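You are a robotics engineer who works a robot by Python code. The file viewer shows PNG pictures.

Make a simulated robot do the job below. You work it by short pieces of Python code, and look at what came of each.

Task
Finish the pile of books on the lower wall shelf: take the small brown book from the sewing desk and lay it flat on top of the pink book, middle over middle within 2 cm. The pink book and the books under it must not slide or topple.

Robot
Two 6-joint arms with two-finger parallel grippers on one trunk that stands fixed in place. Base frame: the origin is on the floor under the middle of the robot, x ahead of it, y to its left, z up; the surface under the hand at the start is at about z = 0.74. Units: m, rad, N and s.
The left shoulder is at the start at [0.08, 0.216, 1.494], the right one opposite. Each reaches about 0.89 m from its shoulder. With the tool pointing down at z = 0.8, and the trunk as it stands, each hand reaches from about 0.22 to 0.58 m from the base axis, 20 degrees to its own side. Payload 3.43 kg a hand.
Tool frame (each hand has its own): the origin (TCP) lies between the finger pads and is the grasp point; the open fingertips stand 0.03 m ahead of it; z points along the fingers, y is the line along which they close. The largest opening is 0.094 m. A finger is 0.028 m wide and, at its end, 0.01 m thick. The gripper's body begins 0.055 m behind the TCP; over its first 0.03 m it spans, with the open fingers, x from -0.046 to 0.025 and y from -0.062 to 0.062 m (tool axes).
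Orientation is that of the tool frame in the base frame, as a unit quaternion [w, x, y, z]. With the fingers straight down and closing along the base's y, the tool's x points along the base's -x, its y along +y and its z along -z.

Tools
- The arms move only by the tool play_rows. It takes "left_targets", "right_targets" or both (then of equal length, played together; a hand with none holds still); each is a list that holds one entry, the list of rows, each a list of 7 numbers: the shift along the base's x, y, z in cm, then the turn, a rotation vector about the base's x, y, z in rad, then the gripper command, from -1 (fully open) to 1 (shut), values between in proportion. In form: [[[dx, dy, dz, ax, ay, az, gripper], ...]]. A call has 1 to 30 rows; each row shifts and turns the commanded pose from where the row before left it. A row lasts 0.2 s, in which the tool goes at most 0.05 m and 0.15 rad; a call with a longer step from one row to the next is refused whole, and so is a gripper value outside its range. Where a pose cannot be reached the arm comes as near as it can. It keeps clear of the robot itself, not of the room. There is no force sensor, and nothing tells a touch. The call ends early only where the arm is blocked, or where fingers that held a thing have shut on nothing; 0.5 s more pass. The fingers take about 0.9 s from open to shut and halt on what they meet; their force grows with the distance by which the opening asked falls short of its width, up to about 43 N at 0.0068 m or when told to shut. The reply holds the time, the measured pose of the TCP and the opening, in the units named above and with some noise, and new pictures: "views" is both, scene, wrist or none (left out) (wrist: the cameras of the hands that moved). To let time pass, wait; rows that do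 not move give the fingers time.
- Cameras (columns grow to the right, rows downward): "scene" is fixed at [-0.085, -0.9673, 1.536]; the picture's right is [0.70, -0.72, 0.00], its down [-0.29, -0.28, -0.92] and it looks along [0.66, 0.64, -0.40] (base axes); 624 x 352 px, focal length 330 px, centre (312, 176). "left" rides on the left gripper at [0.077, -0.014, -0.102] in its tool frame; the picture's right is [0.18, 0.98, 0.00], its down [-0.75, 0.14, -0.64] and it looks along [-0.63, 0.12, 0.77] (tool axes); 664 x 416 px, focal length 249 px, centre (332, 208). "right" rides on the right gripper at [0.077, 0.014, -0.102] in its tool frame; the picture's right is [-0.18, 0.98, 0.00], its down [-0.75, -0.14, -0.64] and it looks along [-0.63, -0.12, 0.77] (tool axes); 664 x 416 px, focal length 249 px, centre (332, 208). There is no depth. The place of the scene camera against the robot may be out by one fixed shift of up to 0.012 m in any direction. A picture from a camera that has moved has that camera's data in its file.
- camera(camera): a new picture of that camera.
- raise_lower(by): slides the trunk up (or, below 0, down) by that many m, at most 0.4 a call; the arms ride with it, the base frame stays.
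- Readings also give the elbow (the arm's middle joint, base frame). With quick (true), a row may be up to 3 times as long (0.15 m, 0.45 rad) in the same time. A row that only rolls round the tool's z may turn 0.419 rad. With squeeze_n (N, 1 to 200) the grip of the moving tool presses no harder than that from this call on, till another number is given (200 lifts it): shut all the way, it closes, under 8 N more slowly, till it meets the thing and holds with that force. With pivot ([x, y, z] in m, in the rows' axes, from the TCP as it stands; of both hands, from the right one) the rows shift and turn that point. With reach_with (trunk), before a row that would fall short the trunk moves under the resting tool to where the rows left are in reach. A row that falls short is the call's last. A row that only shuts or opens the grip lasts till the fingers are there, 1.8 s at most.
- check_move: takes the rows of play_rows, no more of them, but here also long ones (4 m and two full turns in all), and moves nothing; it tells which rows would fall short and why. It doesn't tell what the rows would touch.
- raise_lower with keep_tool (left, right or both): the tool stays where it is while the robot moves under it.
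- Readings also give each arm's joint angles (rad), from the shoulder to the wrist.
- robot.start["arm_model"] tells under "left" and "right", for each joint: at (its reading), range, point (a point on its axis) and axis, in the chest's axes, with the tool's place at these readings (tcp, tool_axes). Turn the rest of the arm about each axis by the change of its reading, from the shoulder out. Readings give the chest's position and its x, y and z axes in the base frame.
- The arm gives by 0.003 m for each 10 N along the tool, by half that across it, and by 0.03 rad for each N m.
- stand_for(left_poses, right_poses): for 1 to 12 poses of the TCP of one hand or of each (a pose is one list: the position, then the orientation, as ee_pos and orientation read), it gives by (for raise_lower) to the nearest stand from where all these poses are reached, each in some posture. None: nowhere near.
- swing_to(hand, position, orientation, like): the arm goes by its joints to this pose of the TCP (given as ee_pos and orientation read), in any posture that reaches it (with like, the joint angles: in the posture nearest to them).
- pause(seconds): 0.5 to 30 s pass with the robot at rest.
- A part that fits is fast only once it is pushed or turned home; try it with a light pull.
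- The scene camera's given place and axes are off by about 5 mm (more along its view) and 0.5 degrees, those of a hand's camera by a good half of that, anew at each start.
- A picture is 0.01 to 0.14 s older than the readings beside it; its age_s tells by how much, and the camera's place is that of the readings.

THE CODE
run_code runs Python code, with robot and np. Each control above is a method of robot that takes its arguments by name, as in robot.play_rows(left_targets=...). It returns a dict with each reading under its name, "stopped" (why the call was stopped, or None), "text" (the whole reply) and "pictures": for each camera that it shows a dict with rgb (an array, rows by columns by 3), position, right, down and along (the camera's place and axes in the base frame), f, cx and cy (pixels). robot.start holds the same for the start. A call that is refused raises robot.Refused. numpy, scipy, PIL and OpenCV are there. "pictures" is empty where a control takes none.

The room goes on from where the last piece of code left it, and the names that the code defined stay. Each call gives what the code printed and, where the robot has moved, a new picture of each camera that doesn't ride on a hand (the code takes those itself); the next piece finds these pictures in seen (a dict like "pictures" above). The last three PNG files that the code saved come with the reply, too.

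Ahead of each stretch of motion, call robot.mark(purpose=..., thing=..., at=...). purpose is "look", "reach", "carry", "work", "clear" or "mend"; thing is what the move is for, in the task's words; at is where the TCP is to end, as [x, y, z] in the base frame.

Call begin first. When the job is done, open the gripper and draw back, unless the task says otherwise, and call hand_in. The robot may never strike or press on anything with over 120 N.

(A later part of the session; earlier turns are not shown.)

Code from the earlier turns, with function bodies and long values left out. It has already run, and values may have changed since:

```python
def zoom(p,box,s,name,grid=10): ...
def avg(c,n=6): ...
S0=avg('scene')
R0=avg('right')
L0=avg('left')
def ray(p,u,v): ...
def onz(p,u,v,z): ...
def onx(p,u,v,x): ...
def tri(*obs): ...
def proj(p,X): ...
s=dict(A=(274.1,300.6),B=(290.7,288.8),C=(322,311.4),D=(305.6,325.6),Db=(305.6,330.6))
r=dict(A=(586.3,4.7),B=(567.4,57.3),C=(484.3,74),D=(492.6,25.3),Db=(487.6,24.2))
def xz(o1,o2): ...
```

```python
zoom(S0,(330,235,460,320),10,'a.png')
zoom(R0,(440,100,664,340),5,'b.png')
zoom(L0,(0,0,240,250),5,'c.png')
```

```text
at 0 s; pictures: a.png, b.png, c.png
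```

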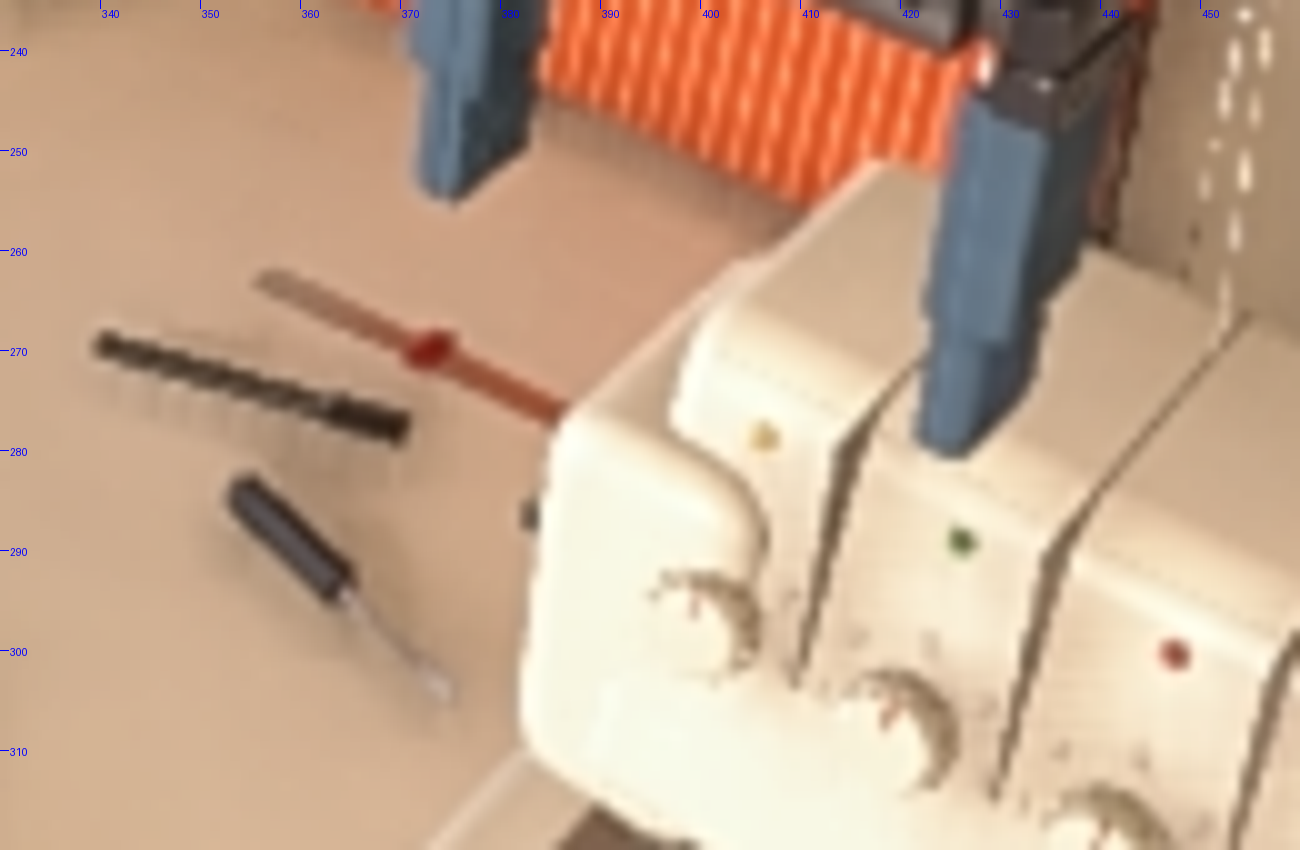

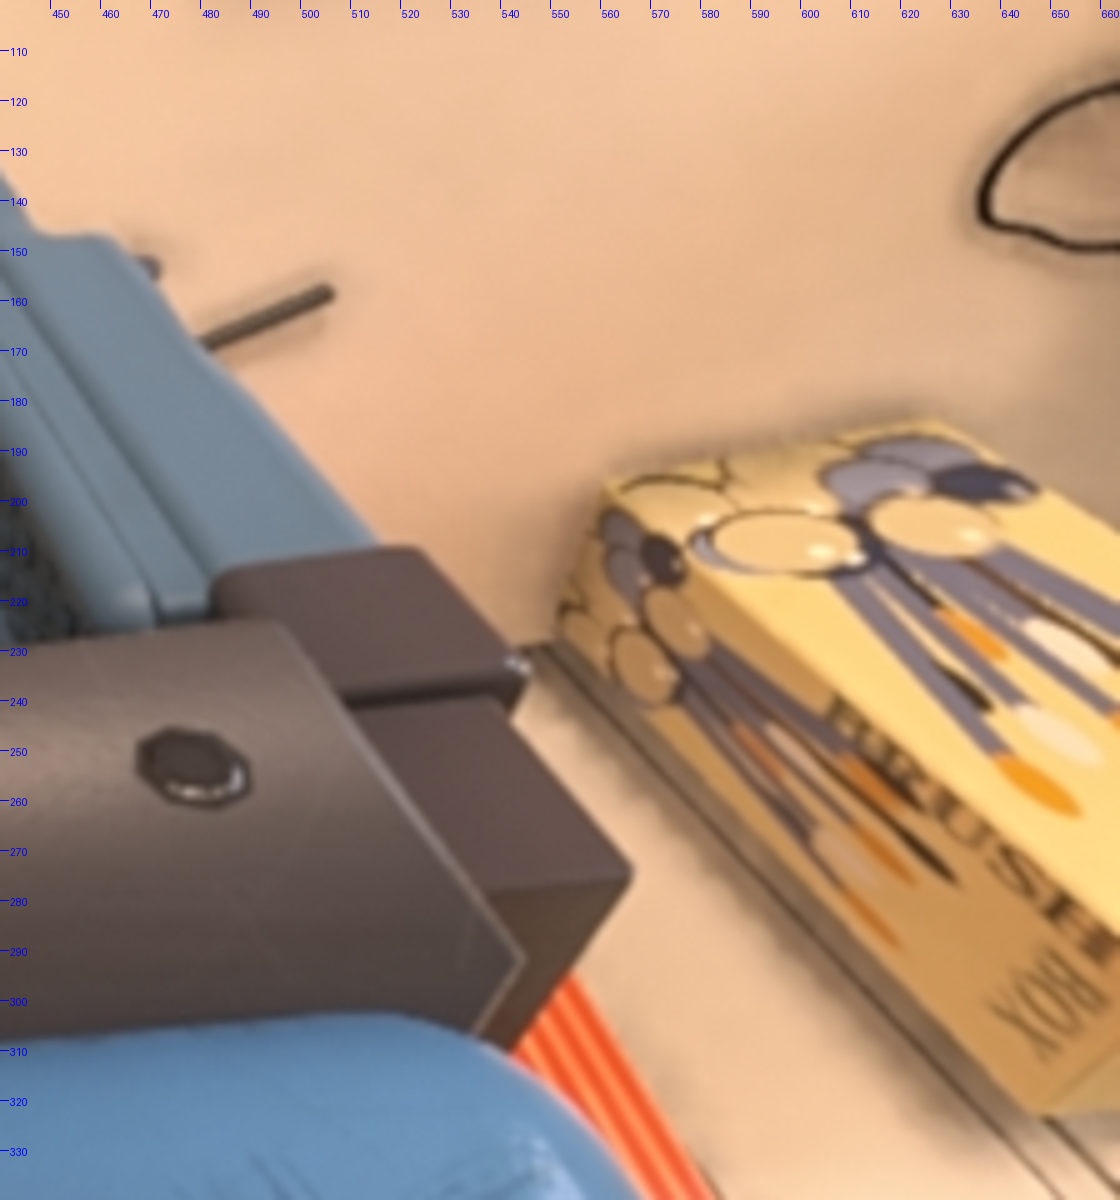

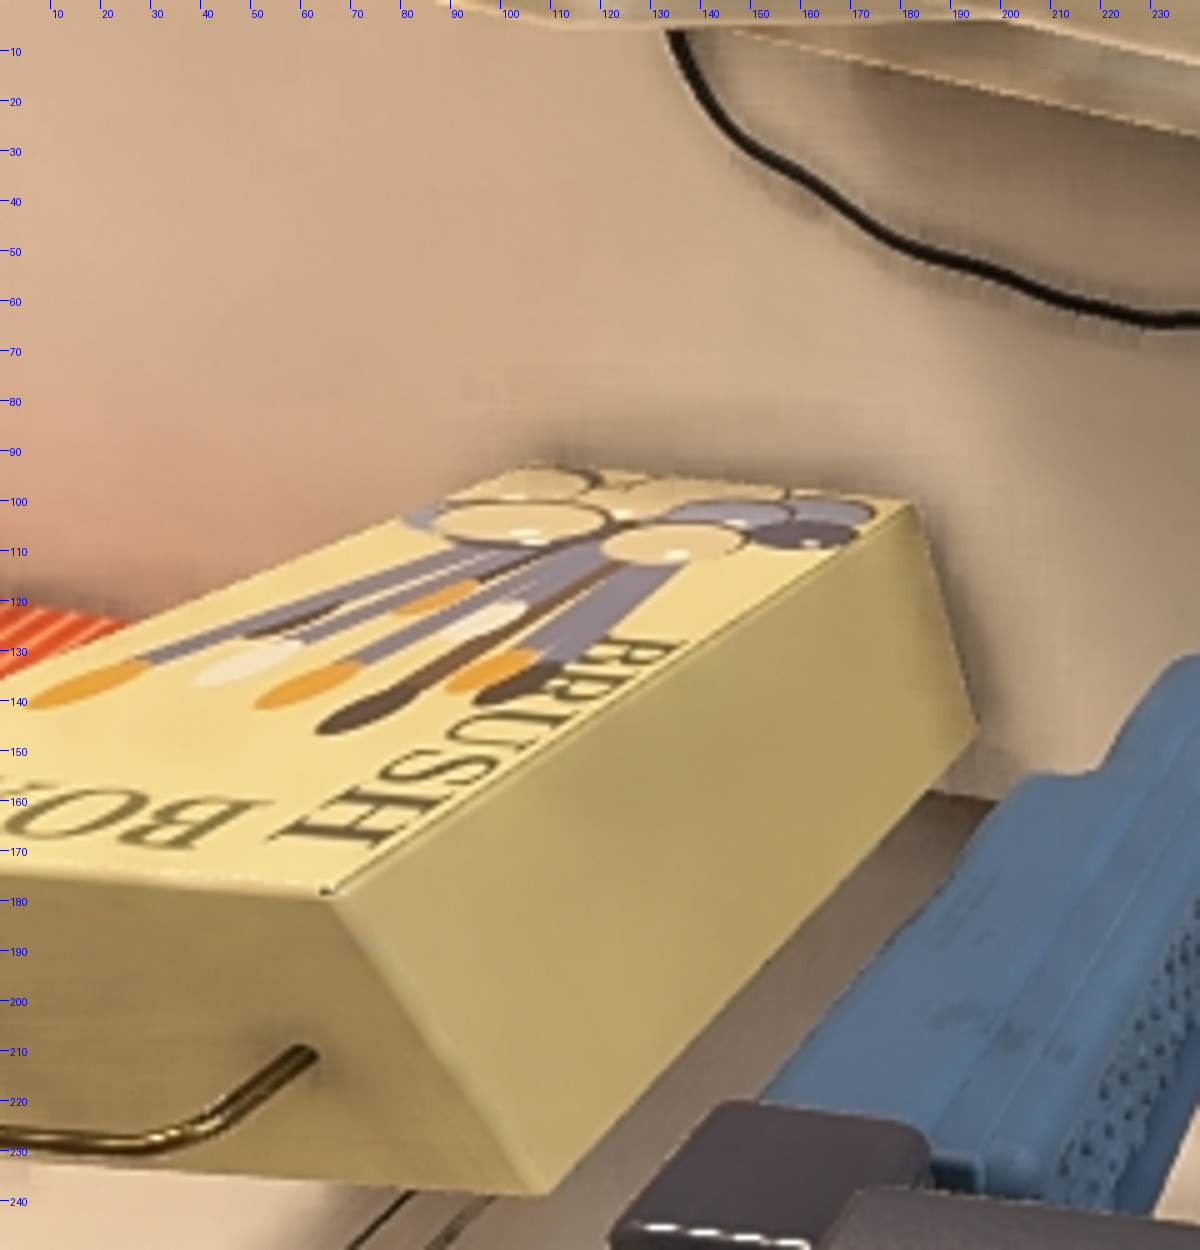

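```python
from scipy.optimize import least_squares
from scipy.spatial.transform import Rotation as Rot
def adj(p,x):
    # correction in the camera's own axes
    M=np.array([p['right'],p['down'],p['along']]).T
    q=dict(p); q['position']=np.array(p['position'])+M@x[:3]
    M2=M@Rot.from_rotvec(x[3:]).as_matrix()
    q['right'],q['down'],q['along']=M2.T
    return q
pics={'S':(S0,0),'R':(R0,1),'L':(L0,2)}
pts={k:{'S':s[k],'R':r[k]} for k in s}
pts.update(d1={'S':(406.4,278.6),'R':(371.5,183.3)},d2={'S':(426.1,289),'R':(332.3,189)},d3={'S':(447.4,300.3),'R':(295.3,195)},
 pen={'S':(339.6,269.3),'R':(506.5,158.2)},
 bb1={'S':(331.7,233.8),'R':(561,194.6),'L':(105,92.2)},bb2={'S':(303.7,222.5),'R':(627,183.6),'L':(183,100)},
 ball1={'S':(323.7,219.3),'R':(597.3,208.3),'L':(104,104.4)},ball2={'S':(313.3,213.5),'R':(627,205),'L':(134.8,108.3)},ball3={'S':(306.8,214.7),'R':(636.4,196.6),'L':(160.6,106.8)},
 or1={'R':(647.6,257),'L':(18,136.8)},wh1={'R':(652,247),'L':(49.5,132.6)},or2={'R':(634.6,226.8),'L':(87,119.4)},
 Sl={'S':(259.5,112.9),'L':(69,343)},
 fR1={'S':(377.8,252.3)},fR2={'S':(428.0,277.6)},fL1={'S':(240.6,132.7)},fL2={'S':(226.3,127.8)})
known={'fR1':([.4001,-.7464+.052,1.131],.002),'fR2':([.4001,-.7464-.052,1.131],.002),'fL1':([.682,.2148-.052,1.14],.002),'fL2':([.682,.2148+.052,1.14],.002)}
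def BA(pics,pts,known,extra=None):
    names=list(pts)
    X0=[np.array(known[k][0]) if k in known else tri(*[(pics[c][0],*uv) for c,uv in pts[k].items()])[0] for k in names]
    sig=np.array([.008]*3+[.009]*3+([.003]*3+[.005]*3)*2)
    def f(x):
        cams={c:adj(p,x[6*i:6*i+6]) for c,(p,i) in pics.items()}
        X=dict(zip(names,x[18:].reshape(-1,3))); e=list(x[:18]/sig)
        for k in names:
            for c,uv in pts[k].items(): e+=list((proj(cams[c],X[k])-uv)/(.5 if c[0]=='S' else .8))
            if k in known: e+=list((X[k]-known[k][0])/known[k][1])
        if extra: e+=extra(cams,X)
        return np.array(e)
    o=least_squares(f,np.r_[np.zeros(18),np.ravel(X0)],loss='soft_l1',f_scale=2)
    return o.x[:18].reshape(3,6),dict(zip(names,o.x[18:].reshape(-1,3))),o
def ex(c,X):
    e=[(X[k][2]-X['A'][2])/.001 for k in 'BCD']+[(X[k][2]-X['Db'][2])/.002 for k in ['bb1','bb2']]+[(X['pen'][2]-.004-X['Db'][2])/.002,(X['Db'][2]-.74)/.004]
    return e
C,X,o=BA(pics,pts,known,ex)
print(C,o.cost)
for k in X: print(k,X[k])
S=adj(S0,C[0]);R=adj(R0,C[1]);L=adj(L0,C[2])
print('desk back',onz(L,327,180,.74),onz(L,500,208,.74),onz(R,548,229,.74))
for x in [.955,.97,.985]: print('wall',onx(S,352,115.5,x),onx(S,464.5,138.8,x))
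for z in [1.215,1.225,1.235]: print('front',onz(S,283,121.8,z),onz(S,577.5,201.4,z),onz(L,60,308,z),onz(L,600,357,z))
pk=[(256,100.8),(272,97.8),(297,101.8),(281.7,105.4)]
for z in [1.275,1.285,1.295]:
    print(z,[onz(S,u,v,z) for u,v in pk])
```

```text
[[ 0.0057 -0.0018  0.0033 -0.0099  0.0097  0.0048]
 [-0.0002 -0.0007  0.0018 -0.0024 -0.004   0.0026]
 [-0.0001 -0.0011  0.0008  0.0002  0.0001  0.0005]] 8.502527356394975
A [ 0.4073 -0.3439  0.761 ]
B [ 0.4791 -0.344   0.761 ]
C [ 0.4792 -0.481   0.761 ]
D [ 0.4071 -0.4817  0.7611]
Db [ 0.407  -0.481   0.7415]
d1 [ 0.4991 -0.7173  1.0162]
d2 [ 0.4987 -0.7648  1.0161]
d3 [ 0.5    -0.8119  1.0147]
pen [ 0.6788 -0.3879  0.7453]
bb1 [ 0.828  -0.218   0.7419]
bb2 [ 0.8156 -0.0691  0.7414]
ball1 [ 0.8247 -0.179   0.8033]
ball2 [ 0.8197 -0.1227  0.8094]
ball3 [ 0.8166 -0.0879  0.7897]
or1 [ 0.826  -0.1942  0.9474]
wh1 [ 0.824  -0.1704  0.9274]
or2 [ 0.8224 -0.158   0.8736]
Sl [0.7427 0.1059 1.2232]
fR1 [ 0.4002 -0.6941  1.1313]
fR2 [ 0.4003 -0.7992  1.1309]
fL1 [0.6818 0.163  1.1402]
fL2 [0.6814 0.2673 1.1406]
desk back [0.9522 0.2519 0.74  ] [0.9542 0.7392 0.74  ] [ 0.9551 -0.2057  0.74  ]
wall [ 0.955  -0.2034  1.2258] [ 0.955  -0.6369  1.2254]
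wall [ 0.97   -0.1923  1.2213] [ 0.97   -0.6321  1.2209]
wall [ 0.985  -0.1812  1.2168] [ 0.985  -0.6273  1.2164]
front [ 0.7327 -0.0476  1.215 ] [ 0.7232 -0.9525  1.215 ] [0.7279 0.1028 1.215 ] [0.7319 0.3791 1.215 ]
front [ 0.7074 -0.0763  1.225 ] [ 0.6983 -0.953   1.225 ] [0.7057 0.1204 1.225 ] [0.709  0.3462 1.225 ]
front [ 0.6822 -0.105   1.235 ] [ 0.6733 -0.9535  1.235 ] [0.6835 0.1379 1.235 ] [0.686  0.3133 1.235 ]
1.275 [array([0.7243, 0.0996, 1.275 ]), array([0.8083, 0.1013, 1.275 ]), array([ 0.8223, -0.0327,  1.275 ]), array([ 0.7369, -0.0389,  1.275 ])]
1.285 [array([0.6935, 0.0588, 1.285 ]), array([0.7743, 0.0604, 1.285 ]), array([ 0.7878, -0.0685,  1.285 ]), array([ 0.7057, -0.0745,  1.285 ])]
1.295 [array([0.6628, 0.0179, 1.295 ]), array([0.7404, 0.0194, 1.295 ]), array([ 0.7534, -0.1043,  1.295 ]), array([ 0.6745, -0.1101,  1.295 ])]
at 0 s; pictures: none, as the robot has not moved
```

```python
am=robot.start['arm_model']['right']; chest=np.array(robot.start['chest position'])
def fk(q):
    Rm=np.eye(3);t=np.zeros(3);Pj=[]
    for i in range(7):
        p=np.array(am['point'][i]);a=np.array(am['axis'][i]);Pj.append(Rm@p+t+chest)
        Ri=Rot.from_rotvec(a*(q[i]-am['at'][i])).as_matrix()
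        t=t+Rm@(p-Ri@p);Rm=Rm@Ri
    return Rm@np.array(am['tcp'])+t+chest,Rot.from_matrix(Rm@np.array(am['tool_axes']).T),Pj
idx=[0,1,3,4,5,6]; lo=np.array(am['range'])[idx,0];hi=np.array(am['range'])[idx,1]
def ik(p,Rt,q0):
    def f(x):
        q=np.zeros(7);q[idx]=x;a,b,_=fk(q);return np.r_[a-p,.2*(b*Rt.inv()).as_rotvec()]
    o=least_squares(f,np.clip(np.array(q0)[idx],lo+1e-4,hi-1e-4),bounds=(lo,hi));q=np.zeros(7);q[idx]=o.x
    return q,np.linalg.norm(o.fun)
def q2R(q): return Rot.from_quat([q[1],q[2],q[3],q[0]])
def toolR(az,lean):
    # fingers point to azimuth az, leaning from straight down; camera on the upper side
    return Rot.from_euler('z',az,degrees=True)*Rot.from_euler('y',-lean,degrees=True)*Rot.from_euler('x',180,degrees=True)
def bez(Pts,t):
    Pts=[np.array(p,float) for p in Pts]
    while len(Pts)>1: Pts=[a*(1-t)+b*t for a,b in zip(Pts,Pts[1:])]
    return Pts[0]
def ease(n,a=.25):
    t=(np.arange(n)+.5)/n; v=np.minimum(1,np.minimum(t,1-t)/a); return np.cumsum(v)/v.sum()
def path(Pts,n):
    T=np.linspace(0,1,400);Q=np.array([bez(Pts,t) for t in T]);Ls=np.r_[0,np.cumsum(np.linalg.norm(np.diff(Q,axis=0),axis=1))]
    u=ease(n);return [bez(Pts,np.interp(x*Ls[-1],Ls,T)) for x in u],u
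def slerp(a,b,u): return Rot.from_rotvec((b*a.inv()).as_rotvec()*u)*a
def mkrows(p0,R0_,ps,Rs,g):
    rows=[]
    for i,(p,Rr) in enumerate(zip(ps,Rs)):
        rows.append([float(v) for v in np.r_[(p-p0)*100,(Rr*R0_.inv()).as_rotvec(),g[i] if hasattr(g,'__len__') else g]]);p0,R0_=p,Rr
    a=np.array(rows);print('max step',np.linalg.norm(a[:,:3],axis=1).max(),np.linalg.norm(a[:,3:6],axis=1).max())
    return rows
def sim(ps,Rs,q):
    for p,Rr in zip(ps,Rs):
        q,e=ik(p,Rr,q);Pj=fk(q)[2];print(p.round(3),q[idx].round(2),round(e,4),'el',Pj[3].round(2),'wr',Pj[5].round(2))
    return q
p0=np.array(robot.start['right_ee_pos']);Rs0=q2R(robot.start['right_orientation'])
Rg=toolR(-90,40);print(Rg.as_matrix())
pre=np.array([.443,-.39,.845])
ps,u=path([p0,[.40,-.52,1.15],[.44,-.38,1.03],pre],18);Rs=[slerp(Rs0,Rg,x) for x in u]
q=sim(ps,Rs,robot.start['right_joint angles'])
rows1=mkrows(p0,Rs0,ps,Rs,-1)
g=np.array([.443,-.403,.776]);q=sim([g],[Rg],q)
print('carry')
ps2,u=path([g,[.44,-.40,1.15],[.50,-.30,1.42],[.76,-.05,1.38]],24);Rs2=[toolR(-90+80*x,40) for x in u]
q=sim(ps2,Rs2,q)
q=sim([np.array([.794,.068,1.33]),np.array([.794,.068,1.30])],[toolR(0,40)]*2,q)
print(robot.check_move(right_targets=[rows1+mkrows(pre,Rg,[g]+ps2[3::4]+[np.array([.794,.068,1.33]),np.array([.794,.068,1.30])],[Rg]+Rs2[3::4]+[toolR(0,40)]*2,-1)])['text'])
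```

```text
[[ 0.     -1.      0.    ]
 [-0.766  -0.     -0.6428]
 [ 0.6428  0.     -0.766 ]]
[ 0.4   -0.742  1.16 ] [ 1.02  0.88  1.04 -0.01 -1.92 -1.04] 0.0 el [ 0.24 -0.48  1.29] wr [ 0.4  -0.74  1.37]
[ 0.4   -0.729  1.159] [ 1.    0.84  1.12 -0.03 -1.95 -1.06] 0.0 el [ 0.24 -0.46  1.28] wr [ 0.4  -0.73  1.36]
[ 0.401 -0.707  1.157] [ 0.97  0.77  1.24 -0.06 -2.   -1.11] 0.0 el [ 0.24 -0.45  1.26] wr [ 0.41 -0.7   1.36]
[ 0.402 -0.676  1.153] [ 0.93  0.68  1.38 -0.11 -2.01 -1.17] 0.0089 el [ 0.24 -0.42  1.24] wr [ 0.41 -0.66  1.35]
[ 0.403 -0.637  1.145] [ 0.86  0.56  1.54 -0.18 -2.01 -1.25] 0.0165 el [ 0.23 -0.39  1.21] wr [ 0.42 -0.61  1.34]
[ 0.406 -0.599  1.134] [ 0.78  0.46  1.67 -0.25 -2.01 -1.32] 0.018 el [ 0.22 -0.35  1.19] wr [ 0.43 -0.56  1.32]
[ 0.409 -0.562  1.12 ] [ 0.7   0.38  1.75 -0.31 -2.01 -1.38] 0.0147 el [ 0.21 -0.32  1.17] wr [ 0.43 -0.51  1.31]
[ 0.413 -0.527  1.102] [ 0.61  0.31  1.8  -0.36 -2.01 -1.43] 0.0076 el [ 0.2  -0.3   1.16] wr [ 0.44 -0.47  1.29]
[ 0.418 -0.494  1.08 ] [ 0.52  0.25  1.82 -0.41 -1.99 -1.46] 0.0 el [ 0.19 -0.28  1.15] wr [ 0.45 -0.42  1.27]
[ 0.423 -0.465  1.054] [ 0.42  0.18  1.81 -0.46 -1.92 -1.48] 0.0 el [ 0.17 -0.26  1.14] wr [ 0.45 -0.38  1.24]
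[ 0.428 -0.439  1.024] [ 0.34  0.13  1.77 -0.5  -1.84 -1.48] 0.0 el [ 0.16 -0.24  1.14] wr [ 0.46 -0.35  1.21]
[ 0.433 -0.419  0.99 ] [ 0.26  0.09  1.69 -0.54 -1.74 -1.48] 0.0 el [ 0.15 -0.23  1.14] wr [ 0.46 -0.32  1.17]
[ 0.437 -0.403  0.954] [ 0.2   0.07  1.59 -0.58 -1.63 -1.47] 0.0 el [ 0.14 -0.23  1.13] wr [ 0.46 -0.29  1.13]
[ 0.44  -0.394  0.915] [ 0.16  0.07  1.45 -0.62 -1.5  -1.47] 0.0 el [ 0.14 -0.23  1.13] wr [ 0.45 -0.28  1.08]
[ 0.442 -0.39   0.885] [ 0.13  0.08  1.33 -0.67 -1.4  -1.46] 0.0 el [ 0.14 -0.22  1.13] wr [ 0.45 -0.27  1.05]
[ 0.443 -0.389  0.863] [ 0.12  0.09  1.23 -0.7  -1.32 -1.46] 0.0 el [ 0.15 -0.22  1.14] wr [ 0.45 -0.26  1.02]
[ 0.443 -0.39   0.849] [ 0.12  0.1   1.17 -0.73 -1.27 -1.45] 0.0 el [ 0.15 -0.22  1.14] wr [ 0.44 -0.26  1.01]
[ 0.443 -0.39   0.845] [ 0.11  0.1   1.15 -0.74 -1.26 -1.45] 0.0 el [ 0.15 -0.23  1.14] wr [ 0.44 -0.26  1.  ]
max step 3.975791585304897 0.12452772872584925
[ 0.443 -0.403  0.776] [ 0.15  0.28  0.63 -0.86 -1.   -1.2 ] 0.0 el [ 0.22 -0.24  1.16] wr [ 0.44 -0.27  0.93]
carry
[ 0.443 -0.403  0.78 ] [ 0.15  0.26  0.68 -0.85 -1.01 -1.24] 0.0 el [ 0.21 -0.24  1.15] wr [ 0.44 -0.27  0.94]
[ 0.443 -0.403  0.793] [ 0.15  0.21  0.82 -0.82 -1.05 -1.32] 0.0 el [ 0.19 -0.23  1.15] wr [ 0.44 -0.27  0.95]
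[ 0.443 -0.402  0.813] [ 0.15  0.14  0.99 -0.78 -1.11 -1.42] 0.0 el [ 0.17 -0.23  1.14] wr [ 0.44 -0.27  0.97]
[ 0.443 -0.401  0.843] [ 0.15  0.07  1.18 -0.74 -1.16 -1.55] 0.0 el [ 0.14 -0.23  1.13] wr [ 0.43 -0.27  1.  ]
[ 0.444 -0.399  0.88 ] [ 0.15  0.01  1.38 -0.71 -1.23 -1.69] 0.0 el [ 0.12 -0.22  1.13] wr [ 0.42 -0.27  1.04]
[ 0.446 -0.396  0.925] [ 0.15 -0.04  1.58 -0.67 -1.3  -1.85] 0.0 el [ 0.1  -0.22  1.13] wr [ 0.42 -0.27  1.08]
[ 0.449 -0.391  0.975] [ 0.15 -0.07  1.76 -0.63 -1.38 -2.01] 0.0 el [ 0.09 -0.22  1.13] wr [ 0.41 -0.27  1.13]
[ 0.454 -0.383  1.024] [ 0.14 -0.07  1.92 -0.59 -1.47 -2.15] 0.0 el [ 0.09 -0.22  1.13] wr [ 0.4  -0.26  1.18]
[ 0.46  -0.374  1.073] [ 0.12 -0.05  2.06 -0.56 -1.57 -2.29] 0.0 el [ 0.1  -0.22  1.13] wr [ 0.4  -0.26  1.23]
[ 0.469 -0.362  1.12 ] [ 0.1   0.    2.16 -0.54 -1.68 -2.41] 0.0 el [ 0.12 -0.22  1.13] wr [ 0.4  -0.25  1.28]
[ 0.48  -0.348  1.167] [ 0.07  0.08  2.24 -0.53 -1.79 -2.53] 0.0 el [ 0.15 -0.22  1.14] wr [ 0.4  -0.24  1.32]
[ 0.494 -0.33   1.211] [ 0.04  0.18  2.29 -0.53 -1.91 -2.63] 0.0 el [ 0.18 -0.22  1.14] wr [ 0.41 -0.23  1.37]
[ 0.512 -0.308  1.253] [-0.01  0.3   2.3  -0.53 -2.01 -2.72] 0.0 el [ 0.22 -0.22  1.16] wr [ 0.42 -0.21  1.41]
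[ 0.533 -0.283  1.29 ] [-0.06  0.38  2.28 -0.54 -2.01 -2.77] 0.0116 el [ 0.25 -0.21  1.17] wr [ 0.43 -0.19  1.44]
[ 0.559 -0.255  1.322] [-0.12  0.48  2.22 -0.55 -2.01 -2.8 ] 0.0187 el [ 0.28 -0.19  1.19] wr [ 0.45 -0.17  1.46]
[ 0.588 -0.223  1.347] [-0.17  0.58  2.13 -0.54 -2.01 -2.82] 0.0201 el [ 0.31 -0.18  1.21] wr [ 0.47 -0.15  1.48]
[ 0.62  -0.19   1.365] [-0.21  0.69  2.01 -0.51 -2.01 -2.83] 0.0155 el [ 0.33 -0.16  1.24] wr [ 0.5  -0.13  1.51]
[ 0.654 -0.155  1.377] [-0.25  0.79  1.86 -0.46 -2.01 -2.82] 0.0049 el [ 0.36 -0.15  1.27] wr [ 0.53 -0.1   1.53]
[ 0.686 -0.123  1.383] [-0.28  0.87  1.72 -0.41 -1.96 -2.81] 0.0 el [ 0.37 -0.13  1.29] wr [ 0.56 -0.08  1.54]
[ 0.712 -0.096  1.384] [-0.3   0.93  1.59 -0.38 -1.88 -2.8 ] 0.0 el [ 0.38 -0.12  1.31] wr [ 0.59 -0.06  1.54]
[ 0.733 -0.076  1.383] [-0.32  0.97  1.48 -0.35 -1.81 -2.79] 0.0 el [ 0.39 -0.12  1.32] wr [ 0.6  -0.05  1.54]
[ 0.748 -0.061  1.382] [-0.32  1.    1.39 -0.33 -1.76 -2.79] 0.0 el [ 0.39 -0.11  1.33] wr [ 0.62 -0.04  1.54]
[ 0.757 -0.053  1.38 ] [-0.33  1.02  1.34 -0.32 -1.73 -2.79] 0.0 el [ 0.39 -0.11  1.34] wr [ 0.63 -0.03  1.54]
[ 0.76 -0.05  1.38] [-0.33  1.03  1.32 -0.32 -1.71 -2.79] 0.0 el [ 0.39 -0.11  1.34] wr [ 0.63 -0.03  1.54]
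[0.794 0.068 1.33 ] [-0.45  1.15  0.88 -0.29 -1.39 -2.73] 0.0 el [ 0.39 -0.06  1.38] wr [0.66 0.07 1.49]
[0.794 0.068 1.3  ] [-0.45  1.11  0.87 -0.29 -1.34 -2.71] 0.0 el [ 0.39 -0.07  1.37] wr [0.66 0.07 1.46]
max step 19.873068754489957 0.3102807559101031
right hand would fall short: row 4, 5, 6, 7, 8, 9, 23, 24 (row 4: joint 5 at its end (1 is at the shoulder); short by 0.021 m and 0.052 rad; another posture of the arm reaches the last pose; with reach_with the robot looks for a place from which the rows are in reach)
at 0 s; pictures: scene
```

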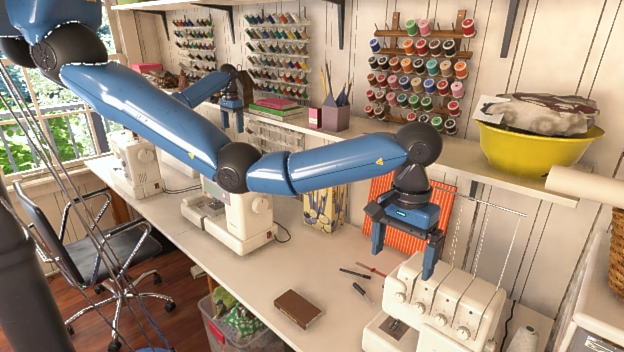

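```python
ps,u=path([p0,[.405,-.53,1.12],[.44,-.385,1.02],pre],18)
Rs=[Rot.from_euler('x',-40*(1-(1-x)**1.8),degrees=True)*Rot.from_euler('z',90*x,degrees=True)*Rs0 for x in u]
q=sim(ps,Rs,robot.start['right_joint angles'])
rows1=mkrows(p0,Rs0,ps,Rs,-1)
print((Rs[-1]*Rg.inv()).magnitude())
ps2,u2=path([g,[.45,-.40,1.0],[.60,-.30,1.15],[.56,-.22,1.40],[.68,-.02,1.38]],26);Rs2=[toolR(-90+85*x,40) for x in u2]
q=sim(ps2,Rs2,q)
print(robot.check_move(right_targets=[rows1+mkrows(pre,Rg,[g]+ps2[4::3]+[np.array([.794,.068,1.33]),np.array([.794,.068,1.30])],[Rg]+Rs2[4::3]+[toolR(0,40)]*2,-1)])['text'])
```

```text
code9:2: RuntimeWarning: invalid value encountered in scalar power
  Rs=[Rot.from_euler('x',-40*(1-(1-x)**1.8),degrees=True)*Rot.from_euler('z',90*x,degrees=True)*Rs0 for x in u]
Traceback (most recent call last):
  File "code9", line 2, in <module>
    Rs=[Rot.from_euler('x',-40*(1-(1-x)**1.8),degrees=True)*Rot.from_euler('z',90*x,degrees=True)*Rs0 for x in u]
        ~~~~~~~~~~~~~~~~~~~~~~~~~~~~~~~~~~~~~~~~~~~~~~~~~~~^~~~~~~~~~~~~~~~~~~~~~~~~~~~~~~~~~~~~~
ValueError: Found zero norm quaternions in `quat`.
at 0 s; pictures: none, as the robot has not moved
```

```python
def ease(n,a=.25):
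    t=(np.arange(n)+.5)/n; v=np.minimum(1,np.minimum(t,1-t)/a); return np.clip(np.cumsum(v)/v.sum(),0,1)
ps,u=path([p0,[.405,-.53,1.12],[.44,-.385,1.02],pre],18)
Rs=[Rot.from_euler('x',-40*(1-(1-x)**1.8),degrees=True)*Rot.from_euler('z',90*x,degrees=True)*Rs0 for x in u]
q=sim(ps,Rs,robot.start['right_joint angles'])
rows1=mkrows(p0,Rs0,ps,Rs,-1)
print((Rs[-1]*Rg.inv()).magnitude())
ps2,u2=path([g,[.45,-.40,1.0],[.60,-.30,1.15],[.56,-.22,1.40],[.68,-.02,1.38]],26);Rs2=[toolR(-90+85*x,40) for x in u2]
q=sim(ps2,Rs2,q)
print(robot.check_move(right_targets=[rows1+mkrows(pre,Rg,[g]+ps2[4::3]+[np.array([.794,.068,1.33]),np.array([.794,.068,1.30])],[Rg]+Rs2[4::3]+[toolR(0,40)]*2,-1)])['text'])
```

```text
[ 0.4   -0.742  1.16 ] [ 1.02  0.88  1.04 -0.01 -1.91 -1.04] 0.0 el [ 0.24 -0.47  1.29] wr [ 0.4  -0.74  1.36]
[ 0.401 -0.73   1.157] [ 1.01  0.82  1.15 -0.02 -1.93 -1.07] 0.0 el [ 0.24 -0.46  1.27] wr [ 0.4  -0.72  1.36]
[ 0.401 -0.709  1.152] [ 0.98  0.74  1.29 -0.05 -1.95 -1.11] 0.0 el [ 0.23 -0.44  1.25] wr [ 0.4  -0.69  1.36]
[ 0.403 -0.679  1.145] [ 0.93  0.63  1.46 -0.1  -1.96 -1.18] 0.0 el [ 0.23 -0.41  1.22] wr [ 0.4  -0.65  1.35]
[ 0.405 -0.642  1.134] [ 0.86  0.51  1.62 -0.16 -1.95 -1.26] 0.0 el [ 0.22 -0.38  1.2 ] wr [ 0.41 -0.59  1.33]
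[ 0.408 -0.606  1.121] [ 0.78  0.4   1.75 -0.23 -1.92 -1.33] 0.0 el [ 0.21 -0.34  1.17] wr [ 0.41 -0.54  1.32]
[ 0.411 -0.57   1.106] [ 0.7   0.3   1.83 -0.3  -1.87 -1.38] 0.0 el [ 0.19 -0.31  1.16] wr [ 0.41 -0.49  1.3 ]
[ 0.415 -0.536  1.088] [ 0.61  0.21  1.88 -0.37 -1.81 -1.42] 0.0 el [ 0.17 -0.28  1.15] wr [ 0.42 -0.45  1.27]
[ 0.42  -0.504  1.068] [ 0.51  0.14  1.89 -0.44 -1.75 -1.44] 0.0 el [ 0.16 -0.26  1.14] wr [ 0.42 -0.41  1.25]
[ 0.424 -0.474  1.043] [ 0.41  0.08  1.87 -0.5  -1.69 -1.44] 0.0 el [ 0.14 -0.24  1.14] wr [ 0.42 -0.37  1.22]
[ 0.429 -0.447  1.016] [ 0.32  0.04  1.81 -0.56 -1.63 -1.44] 0.0 el [ 0.13 -0.23  1.13] wr [ 0.43 -0.33  1.19]
[ 0.433 -0.425  0.985] [ 0.24  0.02  1.73 -0.61 -1.57 -1.43] 0.0 el [ 0.12 -0.23  1.13] wr [ 0.43 -0.3   1.15]
[ 0.437 -0.408  0.95 ] [ 0.18  0.02  1.61 -0.65 -1.5  -1.43] 0.0 el [ 0.12 -0.22  1.13] wr [ 0.44 -0.28  1.11]
[ 0.44  -0.396  0.913] [ 0.14  0.03  1.47 -0.68 -1.43 -1.43] 0.0 el [ 0.13 -0.22  1.13] wr [ 0.44 -0.27  1.07]
[ 0.442 -0.391  0.884] [ 0.12  0.06  1.34 -0.7  -1.36 -1.43] 0.0 el [ 0.14 -0.22  1.13] wr [ 0.44 -0.26  1.04]
[ 0.443 -0.39   0.862] [ 0.12  0.08  1.24 -0.72 -1.3  -1.44] 0.0 el [ 0.15 -0.22  1.14] wr [ 0.44 -0.26  1.02]
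[ 0.443 -0.39   0.849] [ 0.11  0.1   1.17 -0.73 -1.27 -1.44] 0.0 el [ 0.15 -0.22  1.14] wr [ 0.44 -0.26  1.01]
[ 0.443 -0.39   0.845] [ 0.11  0.1   1.15 -0.74 -1.26 -1.45] 0.0 el [ 0.15 -0.23  1.14] wr [ 0.44 -0.26  1.  ]
max step 3.8716343193200955 0.14079257955630306
2.9504581591051765e-16
[ 0.443 -0.403  0.779] [ 0.15  0.27  0.67 -0.85 -1.01 -1.23] 0.0 el [ 0.21 -0.24  1.15] wr [ 0.44 -0.27  0.94]
[ 0.444 -0.403  0.789] [ 0.15  0.22  0.78 -0.82 -1.04 -1.3 ] 0.0 el [ 0.2  -0.23  1.15] wr [ 0.44 -0.27  0.95]
[ 0.445 -0.402  0.805] [ 0.15  0.17  0.92 -0.79 -1.08 -1.39] 0.0 el [ 0.18 -0.23  1.14] wr [ 0.44 -0.27  0.96]
[ 0.447 -0.4    0.827] [ 0.15  0.11  1.07 -0.76 -1.13 -1.49] 0.0 el [ 0.16 -0.23  1.14] wr [ 0.44 -0.27  0.98]
[ 0.452 -0.397  0.856] [ 0.14  0.06  1.23 -0.73 -1.18 -1.61] 0.0 el [ 0.14 -0.22  1.13] wr [ 0.43 -0.27  1.01]
[ 0.459 -0.392  0.89 ] [ 0.13  0.02  1.39 -0.7  -1.23 -1.74] 0.0 el [ 0.13 -0.22  1.13] wr [ 0.43 -0.26  1.05]
[ 0.47  -0.384  0.93 ] [ 0.12  0.    1.55 -0.66 -1.3  -1.87] 0.0 el [ 0.12 -0.22  1.13] wr [ 0.43 -0.26  1.09]
[ 0.481 -0.374  0.968] [ 0.1  -0.    1.67 -0.63 -1.36 -1.99] 0.0 el [ 0.12 -0.22  1.13] wr [ 0.43 -0.25  1.13]
[ 0.494 -0.362  1.007] [ 0.07  0.01  1.78 -0.6  -1.43 -2.11] 0.0 el [ 0.12 -0.22  1.13] wr [ 0.44 -0.24  1.16]
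[ 0.507 -0.349  1.044] [ 0.05  0.03  1.87 -0.58 -1.5  -2.21] 0.0 el [ 0.13 -0.22  1.13] wr [ 0.44 -0.23  1.2 ]
[ 0.519 -0.334  1.081] [ 0.02  0.07  1.95 -0.55 -1.57 -2.31] 0.0 el [ 0.14 -0.22  1.13] wr [ 0.45 -0.22  1.24]
[ 0.532 -0.318  1.118] [-0.01  0.12  2.01 -0.53 -1.64 -2.4 ] 0.0 el [ 0.16 -0.22  1.14] wr [ 0.45 -0.21  1.27]
[ 0.544 -0.3    1.154] [-0.04  0.18  2.06 -0.52 -1.72 -2.49] 0.0 el [ 0.18 -0.21  1.14] wr [ 0.45 -0.2   1.31]
[ 0.555 -0.281  1.189] [-0.07  0.25  2.09 -0.5  -1.79 -2.57] 0.0 el [ 0.21 -0.21  1.15] wr [ 0.46 -0.19  1.35]
[ 0.566 -0.26   1.224] [-0.1   0.33  2.11 -0.49 -1.86 -2.65] 0.0 el [ 0.23 -0.2   1.16] wr [ 0.46 -0.18  1.38]
[ 0.577 -0.238  1.257] [-0.14  0.41  2.12 -0.48 -1.93 -2.71] 0.0 el [ 0.26 -0.19  1.18] wr [ 0.47 -0.16  1.41]
[ 0.588 -0.213  1.289] [-0.18  0.5   2.11 -0.47 -1.99 -2.77] 0.0 el [ 0.28 -0.18  1.19] wr [ 0.47 -0.15  1.45]
[ 0.6   -0.185  1.318] [-0.22  0.57  2.08 -0.46 -2.01 -2.81] 0.0041 el [ 0.3  -0.17  1.21] wr [ 0.48 -0.13  1.47]
[ 0.613 -0.154  1.343] [-0.27  0.64  2.04 -0.45 -2.01 -2.84] 0.0082 el [ 0.32 -0.15  1.22] wr [ 0.49 -0.1   1.49]
[ 0.628 -0.12   1.363] [-0.31  0.72  1.97 -0.43 -2.01 -2.85] 0.008 el [ 0.33 -0.13  1.24] wr [ 0.5  -0.08  1.51]
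[ 0.642 -0.09   1.374] [-0.35  0.78  1.89 -0.41 -2.01 -2.86] 0.0036 el [ 0.35 -0.12  1.26] wr [ 0.51 -0.06  1.53]
[ 0.655 -0.065  1.379] [-0.38  0.83  1.81 -0.38 -1.99 -2.86] 0.0 el [ 0.35 -0.11  1.28] wr [ 0.53 -0.04  1.54]
[ 0.665 -0.045  1.381] [-0.4   0.86  1.75 -0.36 -1.96 -2.86] 0.0 el [ 0.36 -0.1   1.28] wr [ 0.53 -0.03  1.54]
[ 0.673 -0.031  1.381] [-0.41  0.87  1.7  -0.35 -1.93 -2.85] 0.0 el [ 0.36 -0.1   1.29] wr [ 0.54 -0.02  1.54]
[ 0.678 -0.023  1.38 ] [-0.42  0.88  1.67 -0.34 -1.91 -2.85] 0.0 el [ 0.36 -0.09  1.29] wr [ 0.55 -0.01  1.54]
[ 0.68 -0.02  1.38] [-0.42  0.89  1.66 -0.34 -1.9  -2.85] 0.0 el [ 0.36 -0.09  1.29] wr [ 0.55 -0.01  1.54]
max step 15.244671200127598 0.22778608151028384
right hand would fall short: row 25 (row 25: joint 5 at its end (1 is at the shoulder); short by 0.084 m and 0.14 rad; another posture of the arm reaches the last pose; with reach_with the robot looks for a place from which the rows are in reach)
at 0 s; pictures: scene
```

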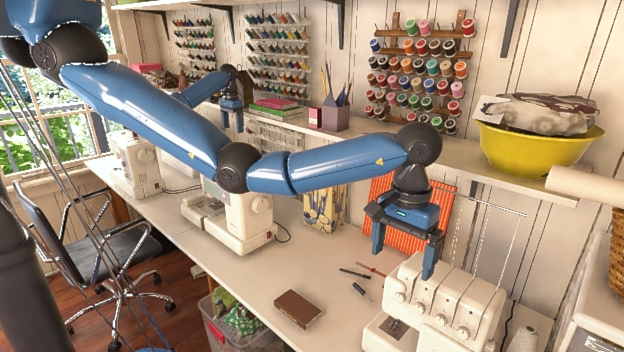

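```python
robot.mark(purpose='reach',thing='small brown book',at=[.443,-.403,.776])
res=robot.play_rows(right_targets=[rows1]);print(res['text'])
cp,cR=pre.copy(),Rg
R1=avg('right',3);print({k:v for k,v in R1.items() if k!='rgb'})
zoom(R1,(0,0,664,416),2,'a.png',50)
R1c=adj(R1,C[1])
for k in 'ABCD':print(k,proj(R1c,X[k]))
```

```text
clock: 4.0
left_ee_pos: [0.6824, 0.2147, 1.1697]
left_orientation: [0.0, -0.002, 1.0, 0.0]
left_gripper_width: 0.094
left_joint angles: [0.0, 0.85, 0.0, 1.133, 0.0, -1.983, 0.002]
left_elbow: [0.3784, 0.2167, 1.2831]
right_ee_pos: [0.4441, -0.3917, 0.8459]
right_orientation: [-0.242, -0.664, 0.664, -0.245]
right_gripper_width: 0.094
right_joint angles: [0.117, 0.105, 0.0, 1.15, -0.74, -1.255, -1.445]
right_elbow: [0.1506, -0.222, 1.1397]
right joints allow a turn about the tool's z of: [4.363, -1.571]
trunk travel left (down, up): [-0.825, 0.015]
chest position: [0.0011, -0.001, 1.4932]
chest axes: [[1.0, 0.0, -0.0002], [0.0, 1.0, 0.0], [0.0002, 0.0, 1.0]]
{'position': array([ 0.4289, -0.3836,  0.9741]), 'right': array([-0.9821,  0.1429, -0.1223]), 'down': array([0.1435, 0.9897, 0.0039]), 'along': array([ 0.1216, -0.0137, -0.9925]), 'f': 249.0, 'cx': 332.0, 'cy': 208.0, 'age_s': 0.022}
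A [397.311  250.6959]
B [313.0637 260.8907]
C [290.2218 105.0609]
D [372.9471  87.0146]
at 4 s; pictures: scene, a.png
```

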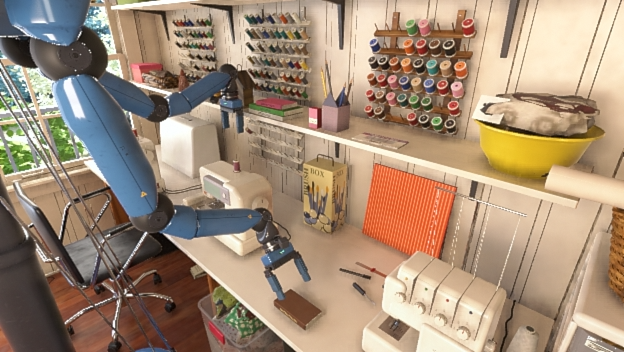

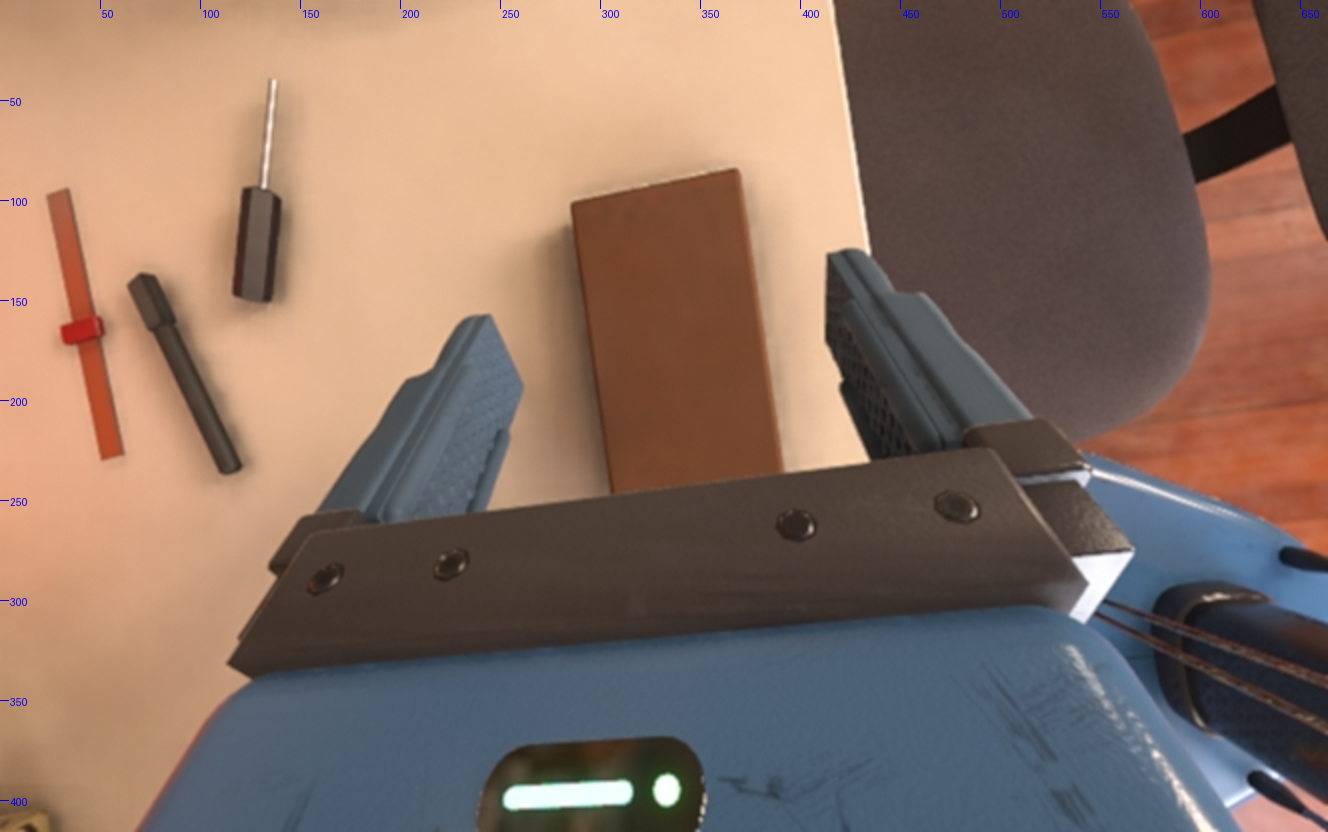

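```python
R1=avg('right',8);S1=avg('scene',5);print({k:v for k,v in R1.items() if k!='rgb'})
print(fk(res['right_joint angles'])[0],(fk(res['right_joint angles'])[1]*Rg.inv()).as_rotvec(),(q2R(res['right_orientation'])*Rg.inv()).as_rotvec())
zoom(R1,(215,70,450,260),5,'a.png')
zoom(S1,(245,235,385,340),9,'b.png')
zoom(R1,(10,25,170,245),5,'c.png')
```

```text
{'position': array([ 0.4289, -0.3836,  0.9741]), 'right': array([-0.9821,  0.1429, -0.1223]), 'down': array([0.1435, 0.9897, 0.0039]), 'along': array([ 0.1216, -0.0137, -0.9925]), 'f': 249.0, 'cx': 332.0, 'cy': 208.0, 'age_s': 0.022}
[ 0.444  -0.3915  0.8466] [-0.0037 -0.0042 -0.0016] [-0.0048 -0.004   0.0015]
at 4 s; pictures: a.png, b.png, c.png
```

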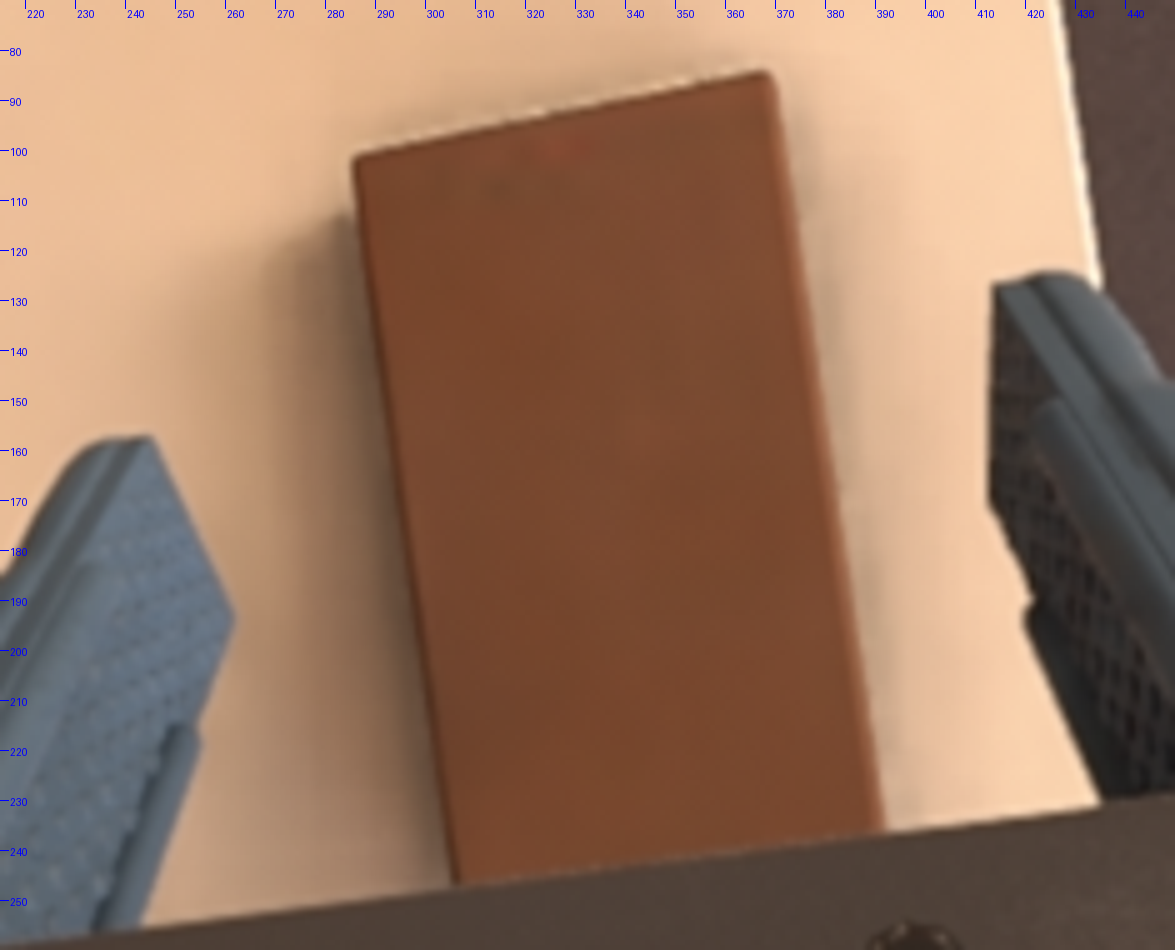

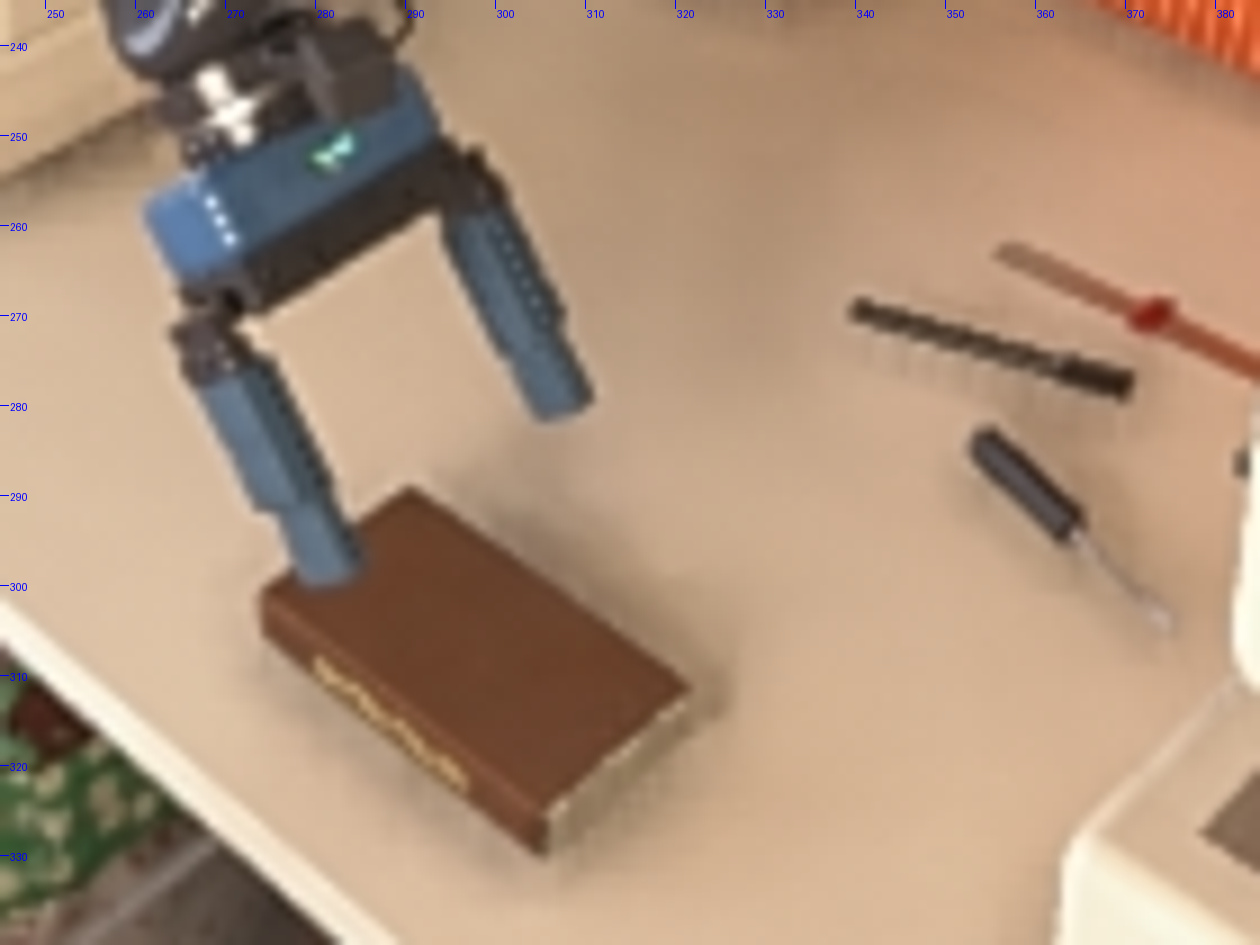

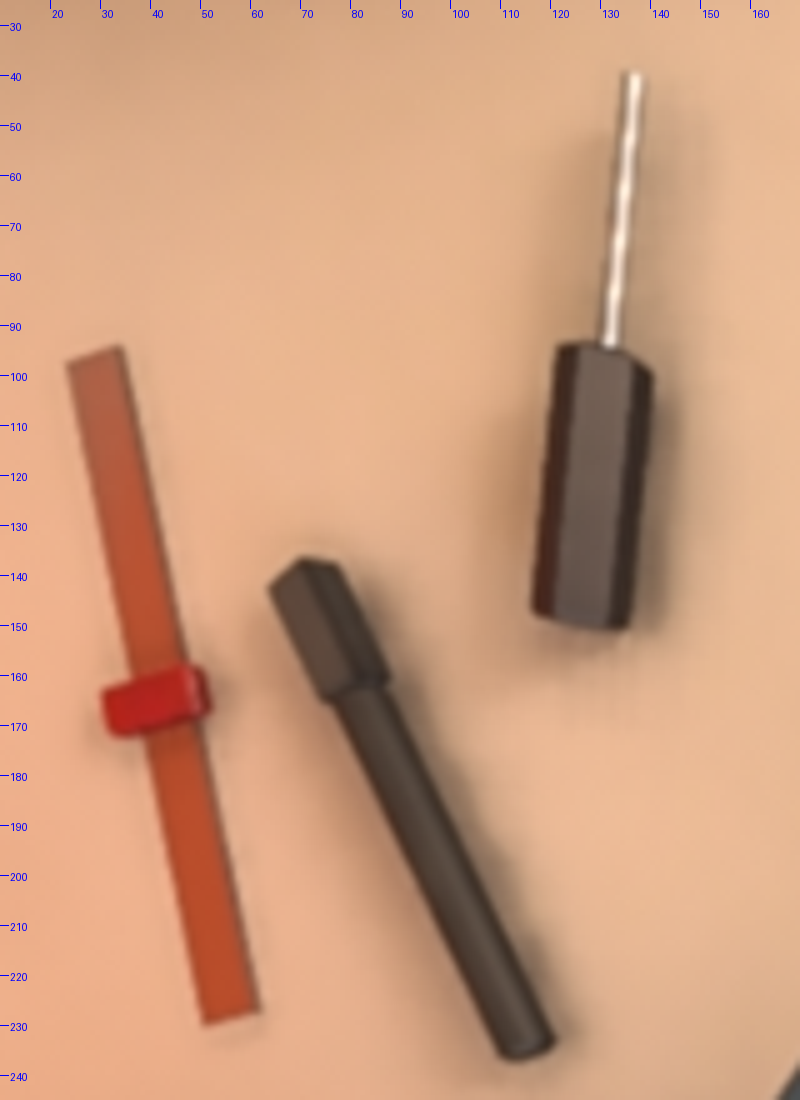

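```python
p1=np.array(res['right_ee_pos']);Rt1=q2R(res['right_orientation'])
pics['R1']=(R1,1)
pts['C']['R1']=(285.4,101.3);pts['D']['R1']=(369.6,83.6);pts['pen']['R1']=(115.8,235.5)
pts['ru']={'S':(356.6,262.3),'R1':(56.2,228.6)};pts['rs']={'S':(373,270),'R1':(41.3,165)};pts['sd']={'S':(374.8,304.6),'R1':(136.5,39.3)}
pts['g1']={'S':(281.6,299.2)};pts['g2']={'S':(307.6,280.6)}
known['g1']=(p1+Rt1.apply([0,.052,.03]),.0015);known['g2']=(p1+Rt1.apply([0,-.052,.03]),.0015)
tips=[((.013,-.047,.03),(245,157)),((-.013,-.047,.03),(262,194.5)),((.013,.047,.03),(413.6,126.6)),((-.013,.047,.03),(412.6,170.5))]
for t,uv in tips: print(uv,proj(R1,p1+Rt1.apply(t)))
def ex2(c,X):
    e=ex(c,X)+[(X['ru'][2]-.001-X['Db'][2])/.001]
    for t,uv in tips: e+=list((proj(c['R1'],p1+Rt1.apply(t))-uv)/1.5)
    return e
C,X,o=BA(pics,pts,known,ex2);print(C,o.cost)
for k in ['A','B','C','D','Db','pen','ru','rs','sd','Sl','g1','g2']: print(k,X[k])
R1c=adj(R1,C[1]);S=adj(S0,C[0]);L=adj(L0,C[2])
for t,uv in tips: print(uv,proj(R1c,p1+Rt1.apply(t)))
print([onz(R1c,u,v,X['A'][2]) for u,v in [(285.4,101.3),(305.4,246.8),(369.6,83.6),(392.4,236)]])
```

```text
(245, 157) [250.2391 160.4113]
(262, 194.5) [265.6103 194.489 ]
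(413.6, 126.6) [409.7777 132.1059]
(412.6, 170.5) [409.3362 171.6166]
[[ 0.0084  0.0011  0.0068 -0.0087  0.0088  0.0024]
 [ 0.0007 -0.0001  0.0061 -0.0037 -0.0035  0.0008]
 [-0.0008 -0.0019  0.0021 -0.0009 -0.0006 -0.0001]] 17.15682791691966
A [ 0.41   -0.3457  0.76  ]
B [ 0.4816 -0.3456  0.7599]
C [ 0.4819 -0.4823  0.7601]
D [ 0.4098 -0.4828  0.76  ]
Db [ 0.41   -0.4823  0.7405]
pen [ 0.6799 -0.39    0.7453]
ru [ 0.7551 -0.4071  0.7413]
rs [ 0.7608 -0.4765  0.7428]
sd [ 0.6227 -0.5763  0.75  ]
Sl [0.7436 0.1049 1.2218]
g1 [ 0.3906 -0.4096  0.823 ]
g2 [ 0.4956 -0.41    0.8235]
(245, 157) [246.4869 157.7088]
(262, 194.5) [262.9572 193.2486]
(413.6, 126.6) [413.0817 127.6126]
(412.6, 170.5) [412.3482 169.2243]
[array([ 0.482 , -0.4824,  0.76  ]), array([ 0.4828, -0.3564,  0.76  ]), array([ 0.4096, -0.4827,  0.76  ]), array([ 0.4094, -0.3561,  0.76  ])]
at 4 s; pictures: none, as the robot has not moved
```

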